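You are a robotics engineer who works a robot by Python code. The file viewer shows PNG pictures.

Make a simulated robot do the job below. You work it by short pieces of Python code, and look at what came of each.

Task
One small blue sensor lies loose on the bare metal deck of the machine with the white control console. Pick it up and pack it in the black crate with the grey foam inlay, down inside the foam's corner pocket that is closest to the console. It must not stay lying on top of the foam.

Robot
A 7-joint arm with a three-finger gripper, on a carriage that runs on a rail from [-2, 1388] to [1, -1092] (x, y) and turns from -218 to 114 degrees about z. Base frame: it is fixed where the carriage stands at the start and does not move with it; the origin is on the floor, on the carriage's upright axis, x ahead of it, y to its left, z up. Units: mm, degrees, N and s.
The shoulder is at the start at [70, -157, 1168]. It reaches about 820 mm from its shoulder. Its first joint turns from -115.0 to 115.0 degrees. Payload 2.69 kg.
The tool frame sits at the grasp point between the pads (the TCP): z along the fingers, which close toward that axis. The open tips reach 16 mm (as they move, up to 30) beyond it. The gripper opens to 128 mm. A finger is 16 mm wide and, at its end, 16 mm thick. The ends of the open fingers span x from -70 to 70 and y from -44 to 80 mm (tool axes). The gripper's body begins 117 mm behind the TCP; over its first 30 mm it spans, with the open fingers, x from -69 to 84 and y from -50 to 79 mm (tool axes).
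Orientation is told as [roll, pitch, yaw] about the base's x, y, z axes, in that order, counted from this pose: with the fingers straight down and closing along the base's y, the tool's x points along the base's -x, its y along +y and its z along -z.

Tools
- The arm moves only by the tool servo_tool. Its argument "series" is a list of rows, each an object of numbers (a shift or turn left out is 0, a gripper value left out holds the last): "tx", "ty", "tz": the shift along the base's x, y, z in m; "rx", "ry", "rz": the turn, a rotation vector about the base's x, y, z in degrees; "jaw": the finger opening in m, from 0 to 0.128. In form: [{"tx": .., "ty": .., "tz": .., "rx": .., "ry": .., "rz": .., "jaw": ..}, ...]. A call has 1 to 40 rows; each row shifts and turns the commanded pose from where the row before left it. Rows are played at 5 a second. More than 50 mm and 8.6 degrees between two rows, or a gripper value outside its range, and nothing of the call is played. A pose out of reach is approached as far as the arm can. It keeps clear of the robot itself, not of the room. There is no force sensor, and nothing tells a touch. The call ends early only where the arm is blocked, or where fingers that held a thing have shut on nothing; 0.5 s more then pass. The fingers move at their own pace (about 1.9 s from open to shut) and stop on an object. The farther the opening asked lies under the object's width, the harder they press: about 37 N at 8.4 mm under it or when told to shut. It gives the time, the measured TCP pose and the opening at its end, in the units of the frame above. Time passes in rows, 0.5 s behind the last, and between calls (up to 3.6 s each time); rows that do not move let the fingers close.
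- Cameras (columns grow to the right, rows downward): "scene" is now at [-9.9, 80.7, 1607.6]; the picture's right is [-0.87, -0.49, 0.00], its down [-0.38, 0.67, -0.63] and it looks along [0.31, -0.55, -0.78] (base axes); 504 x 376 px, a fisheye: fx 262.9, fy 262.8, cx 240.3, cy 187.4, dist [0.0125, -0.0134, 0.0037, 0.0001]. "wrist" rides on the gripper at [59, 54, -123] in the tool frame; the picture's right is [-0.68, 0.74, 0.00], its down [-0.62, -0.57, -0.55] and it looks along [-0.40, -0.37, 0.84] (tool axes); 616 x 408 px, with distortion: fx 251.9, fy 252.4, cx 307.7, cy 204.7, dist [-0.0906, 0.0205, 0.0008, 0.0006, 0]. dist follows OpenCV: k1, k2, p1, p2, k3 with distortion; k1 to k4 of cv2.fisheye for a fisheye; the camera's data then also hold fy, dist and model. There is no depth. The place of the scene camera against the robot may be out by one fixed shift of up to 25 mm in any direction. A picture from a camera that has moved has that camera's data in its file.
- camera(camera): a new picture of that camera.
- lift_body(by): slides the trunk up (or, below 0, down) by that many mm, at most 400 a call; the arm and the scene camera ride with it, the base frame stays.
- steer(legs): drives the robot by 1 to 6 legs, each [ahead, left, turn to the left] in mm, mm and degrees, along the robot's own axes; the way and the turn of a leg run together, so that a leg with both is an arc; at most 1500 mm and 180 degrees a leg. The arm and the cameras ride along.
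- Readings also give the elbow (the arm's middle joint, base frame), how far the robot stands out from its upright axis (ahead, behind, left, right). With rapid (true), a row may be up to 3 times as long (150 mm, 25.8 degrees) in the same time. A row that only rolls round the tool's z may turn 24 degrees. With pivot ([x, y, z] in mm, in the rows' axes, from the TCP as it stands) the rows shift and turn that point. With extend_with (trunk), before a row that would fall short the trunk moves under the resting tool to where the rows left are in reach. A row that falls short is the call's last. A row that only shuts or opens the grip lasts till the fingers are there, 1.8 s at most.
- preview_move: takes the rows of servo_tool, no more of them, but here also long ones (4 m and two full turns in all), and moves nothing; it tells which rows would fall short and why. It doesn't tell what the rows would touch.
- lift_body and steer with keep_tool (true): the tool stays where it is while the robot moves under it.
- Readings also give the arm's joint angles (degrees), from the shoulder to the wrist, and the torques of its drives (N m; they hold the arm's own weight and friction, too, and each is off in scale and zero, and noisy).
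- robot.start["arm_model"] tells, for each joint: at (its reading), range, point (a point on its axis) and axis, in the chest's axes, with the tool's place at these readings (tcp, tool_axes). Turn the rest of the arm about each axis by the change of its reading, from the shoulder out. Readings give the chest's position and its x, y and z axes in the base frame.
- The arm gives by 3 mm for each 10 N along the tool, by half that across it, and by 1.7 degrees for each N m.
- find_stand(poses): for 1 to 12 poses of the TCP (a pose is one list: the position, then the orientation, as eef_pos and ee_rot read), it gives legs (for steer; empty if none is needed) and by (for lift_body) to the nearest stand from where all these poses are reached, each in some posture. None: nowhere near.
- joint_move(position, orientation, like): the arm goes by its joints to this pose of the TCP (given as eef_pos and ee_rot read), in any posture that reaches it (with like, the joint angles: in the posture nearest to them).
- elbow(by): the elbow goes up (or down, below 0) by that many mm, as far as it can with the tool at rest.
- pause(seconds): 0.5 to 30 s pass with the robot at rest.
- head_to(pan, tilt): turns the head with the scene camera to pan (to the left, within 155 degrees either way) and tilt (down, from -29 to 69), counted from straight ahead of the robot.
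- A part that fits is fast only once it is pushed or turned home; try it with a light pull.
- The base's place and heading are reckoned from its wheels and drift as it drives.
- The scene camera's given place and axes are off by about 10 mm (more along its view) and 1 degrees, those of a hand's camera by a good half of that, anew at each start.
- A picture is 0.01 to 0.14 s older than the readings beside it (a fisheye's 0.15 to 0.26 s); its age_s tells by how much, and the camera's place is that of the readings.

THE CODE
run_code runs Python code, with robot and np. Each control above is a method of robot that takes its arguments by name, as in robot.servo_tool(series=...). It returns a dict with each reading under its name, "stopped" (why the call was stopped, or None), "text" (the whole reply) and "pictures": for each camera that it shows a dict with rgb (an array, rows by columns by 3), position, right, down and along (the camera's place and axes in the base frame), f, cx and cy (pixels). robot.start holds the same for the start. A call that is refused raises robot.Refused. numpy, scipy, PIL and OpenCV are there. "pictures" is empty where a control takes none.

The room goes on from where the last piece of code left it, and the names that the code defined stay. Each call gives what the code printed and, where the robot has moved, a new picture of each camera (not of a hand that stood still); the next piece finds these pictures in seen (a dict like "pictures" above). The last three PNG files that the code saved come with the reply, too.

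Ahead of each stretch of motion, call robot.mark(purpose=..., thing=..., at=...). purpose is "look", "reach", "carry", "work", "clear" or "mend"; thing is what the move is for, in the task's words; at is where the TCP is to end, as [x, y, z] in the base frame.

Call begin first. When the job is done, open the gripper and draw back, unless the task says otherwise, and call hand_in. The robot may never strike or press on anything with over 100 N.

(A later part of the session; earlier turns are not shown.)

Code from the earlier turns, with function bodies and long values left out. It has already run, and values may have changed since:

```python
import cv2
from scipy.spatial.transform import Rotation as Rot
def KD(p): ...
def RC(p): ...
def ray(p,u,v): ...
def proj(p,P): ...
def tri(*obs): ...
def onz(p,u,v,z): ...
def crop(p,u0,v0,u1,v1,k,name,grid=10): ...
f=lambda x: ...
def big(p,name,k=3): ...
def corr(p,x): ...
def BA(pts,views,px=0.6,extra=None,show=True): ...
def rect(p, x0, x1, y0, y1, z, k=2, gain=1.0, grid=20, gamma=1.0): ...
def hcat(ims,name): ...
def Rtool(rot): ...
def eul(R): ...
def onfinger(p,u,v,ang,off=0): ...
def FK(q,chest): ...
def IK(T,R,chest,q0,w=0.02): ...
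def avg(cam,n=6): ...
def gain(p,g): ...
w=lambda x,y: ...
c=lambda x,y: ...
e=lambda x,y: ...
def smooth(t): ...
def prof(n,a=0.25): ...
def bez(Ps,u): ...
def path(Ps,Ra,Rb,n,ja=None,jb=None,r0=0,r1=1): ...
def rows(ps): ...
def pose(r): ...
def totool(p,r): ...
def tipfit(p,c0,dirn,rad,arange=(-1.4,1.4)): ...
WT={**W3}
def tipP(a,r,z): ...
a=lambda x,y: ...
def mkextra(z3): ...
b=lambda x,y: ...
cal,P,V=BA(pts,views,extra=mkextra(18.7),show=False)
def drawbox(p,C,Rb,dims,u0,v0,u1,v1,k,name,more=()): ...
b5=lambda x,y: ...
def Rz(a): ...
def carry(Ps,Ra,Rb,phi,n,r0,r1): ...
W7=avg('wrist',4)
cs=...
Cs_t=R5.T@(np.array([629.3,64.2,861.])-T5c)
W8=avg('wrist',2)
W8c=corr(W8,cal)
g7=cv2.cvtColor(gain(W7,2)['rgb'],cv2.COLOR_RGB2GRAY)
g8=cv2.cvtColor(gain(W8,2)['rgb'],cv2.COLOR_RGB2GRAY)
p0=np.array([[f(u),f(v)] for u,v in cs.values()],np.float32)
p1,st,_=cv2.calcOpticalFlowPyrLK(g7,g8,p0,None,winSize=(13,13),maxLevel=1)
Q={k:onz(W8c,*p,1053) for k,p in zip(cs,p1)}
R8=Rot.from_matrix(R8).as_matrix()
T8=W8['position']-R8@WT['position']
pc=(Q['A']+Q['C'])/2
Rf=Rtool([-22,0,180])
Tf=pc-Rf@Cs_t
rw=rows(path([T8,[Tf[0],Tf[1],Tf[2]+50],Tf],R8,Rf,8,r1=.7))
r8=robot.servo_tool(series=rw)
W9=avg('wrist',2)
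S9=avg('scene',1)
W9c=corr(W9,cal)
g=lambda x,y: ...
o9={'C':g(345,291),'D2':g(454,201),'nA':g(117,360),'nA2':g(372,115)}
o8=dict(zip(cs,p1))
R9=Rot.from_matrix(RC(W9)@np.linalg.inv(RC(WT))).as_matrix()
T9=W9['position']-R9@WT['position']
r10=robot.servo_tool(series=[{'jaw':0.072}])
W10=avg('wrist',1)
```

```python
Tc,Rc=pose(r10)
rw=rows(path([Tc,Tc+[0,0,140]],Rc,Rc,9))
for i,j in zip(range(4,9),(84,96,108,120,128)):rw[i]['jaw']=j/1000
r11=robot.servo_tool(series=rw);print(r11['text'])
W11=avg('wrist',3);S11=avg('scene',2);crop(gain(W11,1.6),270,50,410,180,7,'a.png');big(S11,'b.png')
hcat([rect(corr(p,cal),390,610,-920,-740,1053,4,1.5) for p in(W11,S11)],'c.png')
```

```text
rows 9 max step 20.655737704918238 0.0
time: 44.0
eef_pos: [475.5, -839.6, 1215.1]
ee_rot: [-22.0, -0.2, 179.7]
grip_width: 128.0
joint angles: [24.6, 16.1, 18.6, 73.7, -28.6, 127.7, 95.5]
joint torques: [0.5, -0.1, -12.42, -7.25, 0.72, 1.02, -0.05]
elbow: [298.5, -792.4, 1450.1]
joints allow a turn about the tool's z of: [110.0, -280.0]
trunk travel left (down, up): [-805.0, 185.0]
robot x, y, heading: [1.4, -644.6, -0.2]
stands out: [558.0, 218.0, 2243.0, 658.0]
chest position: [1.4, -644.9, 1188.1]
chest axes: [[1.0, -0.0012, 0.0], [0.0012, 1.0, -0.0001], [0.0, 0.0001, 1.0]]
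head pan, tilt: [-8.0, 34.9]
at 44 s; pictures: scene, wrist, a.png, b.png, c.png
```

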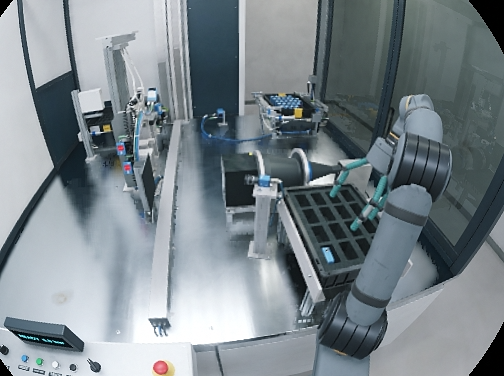

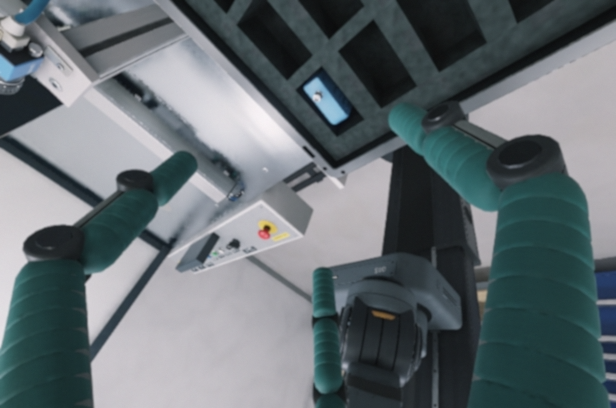

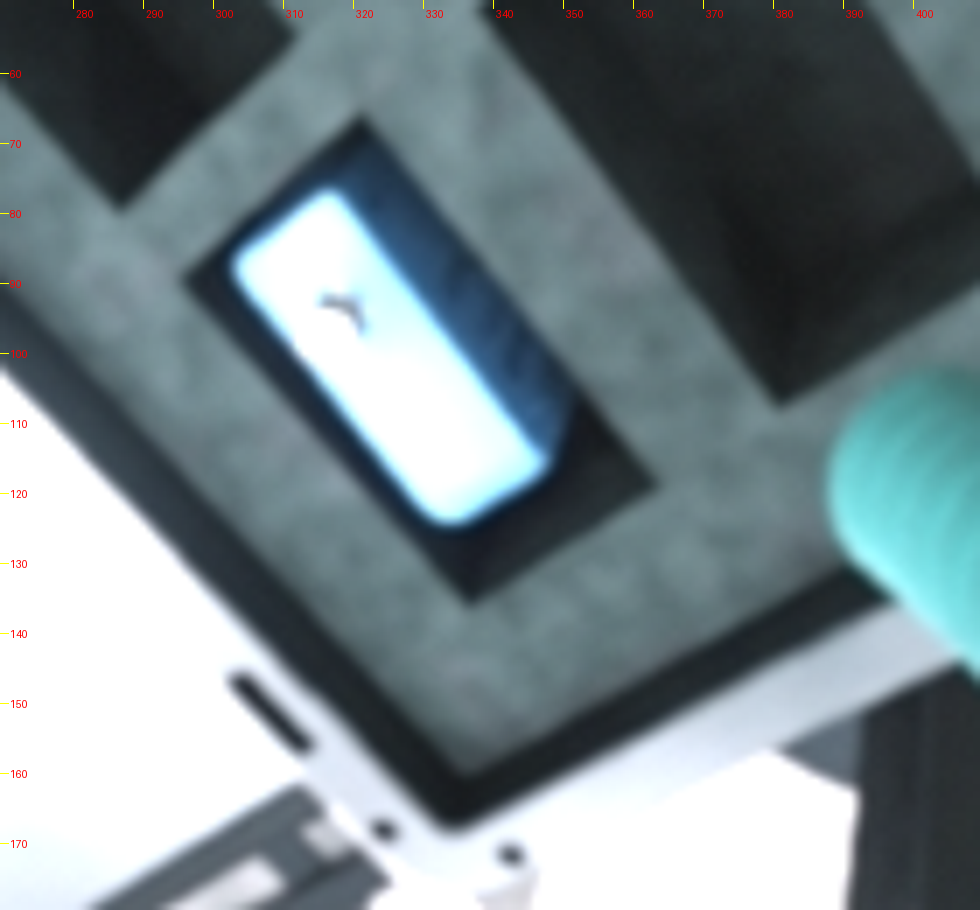

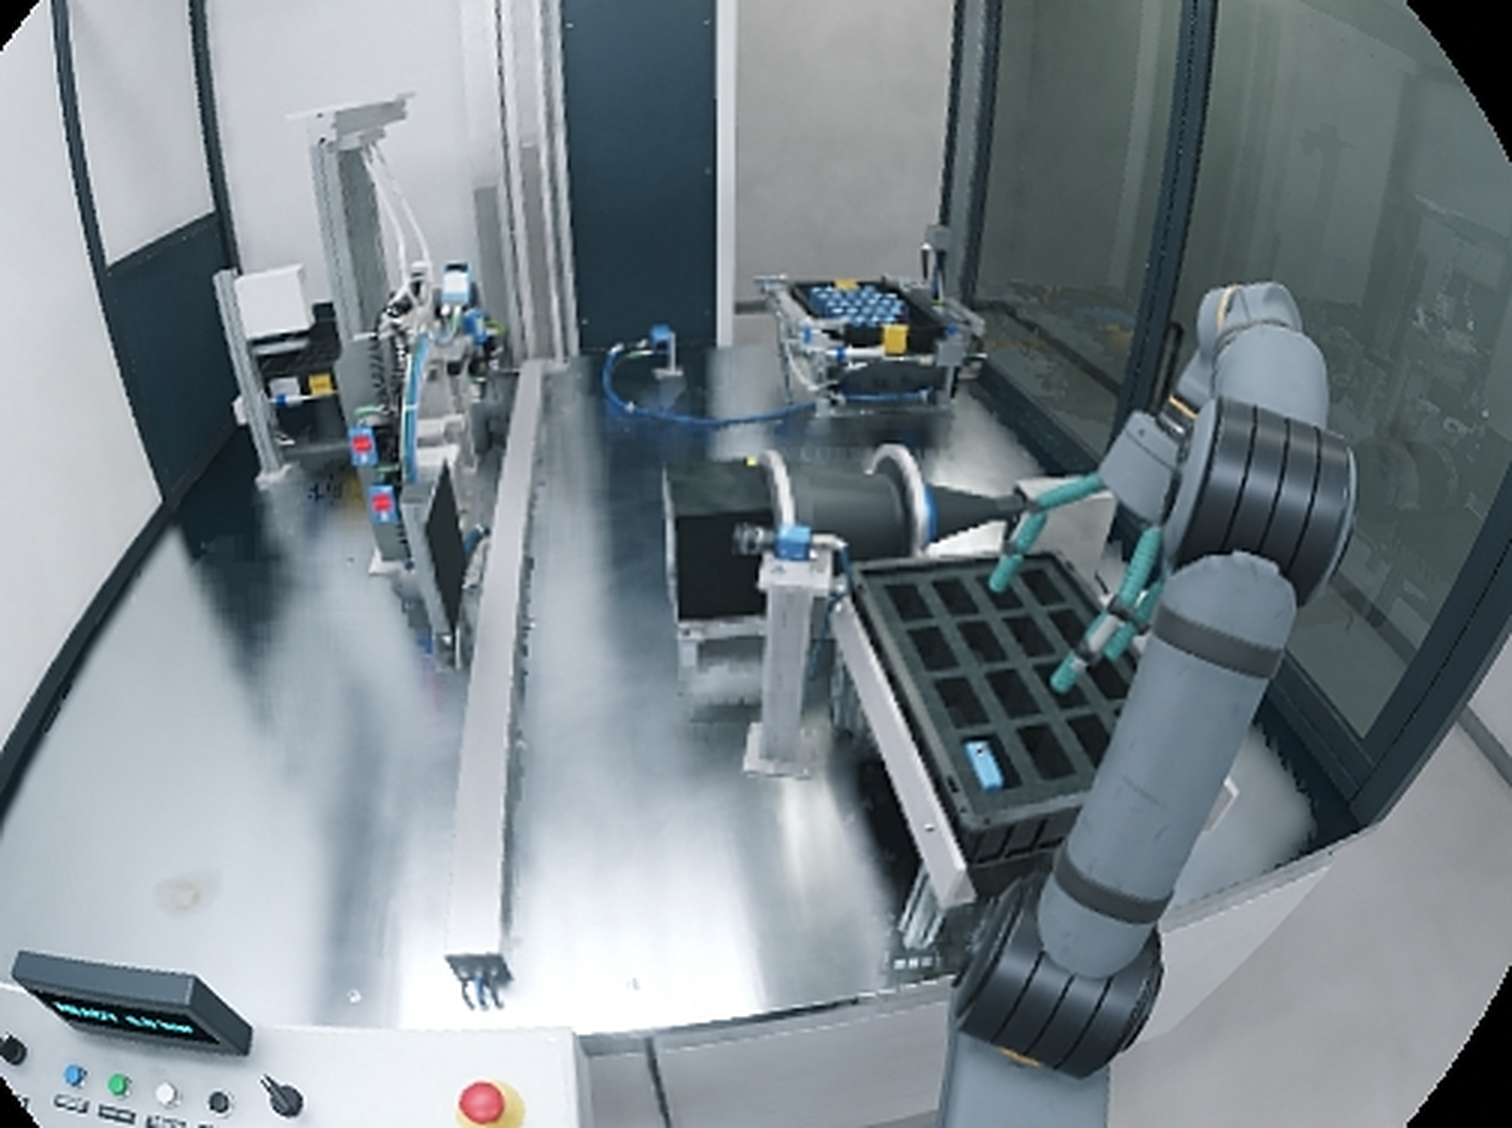

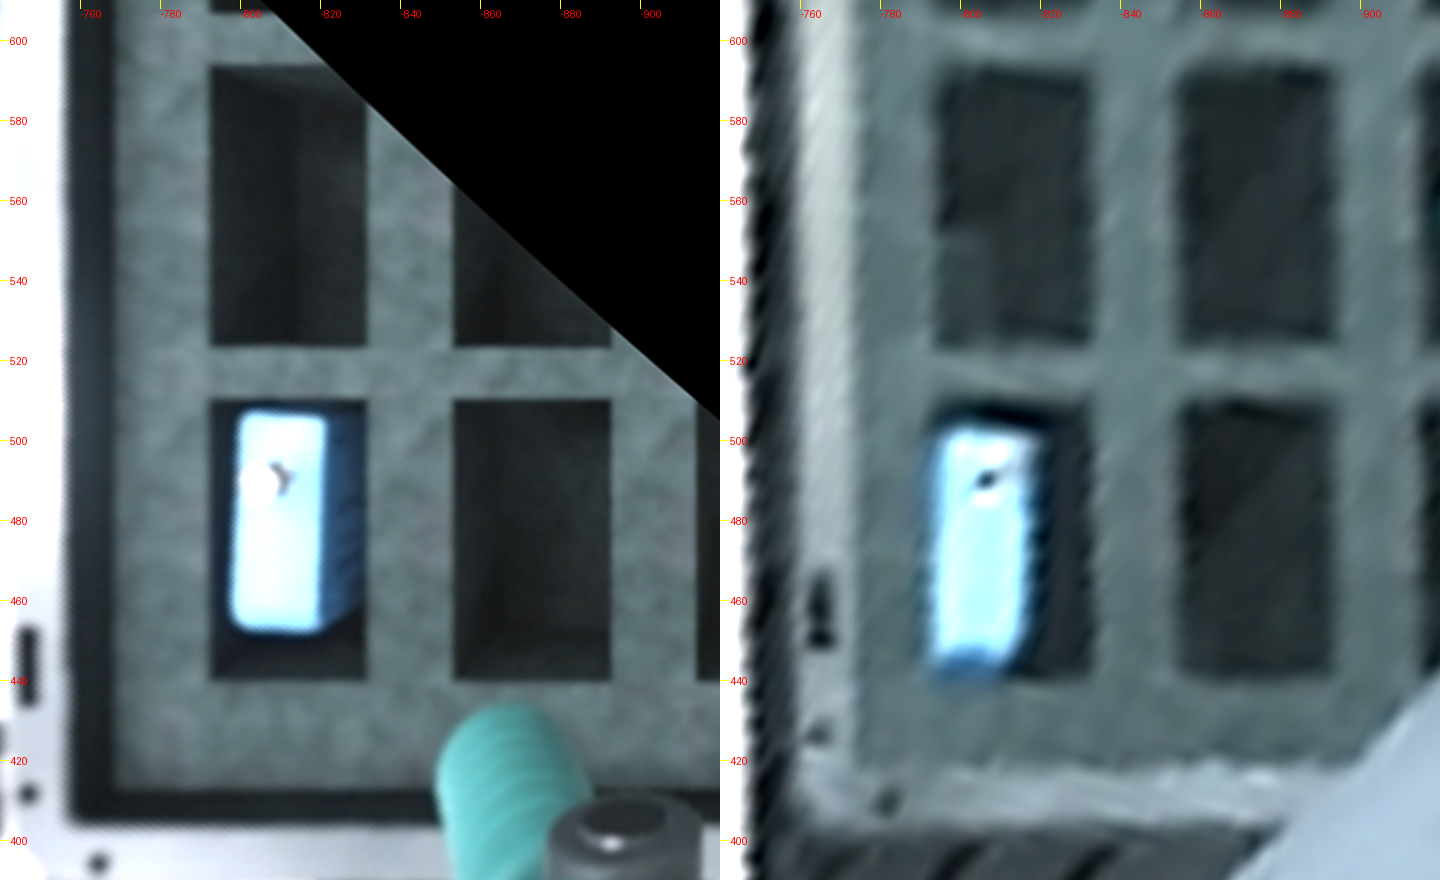

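Request:
hand_in()

```text
Handed in.
```

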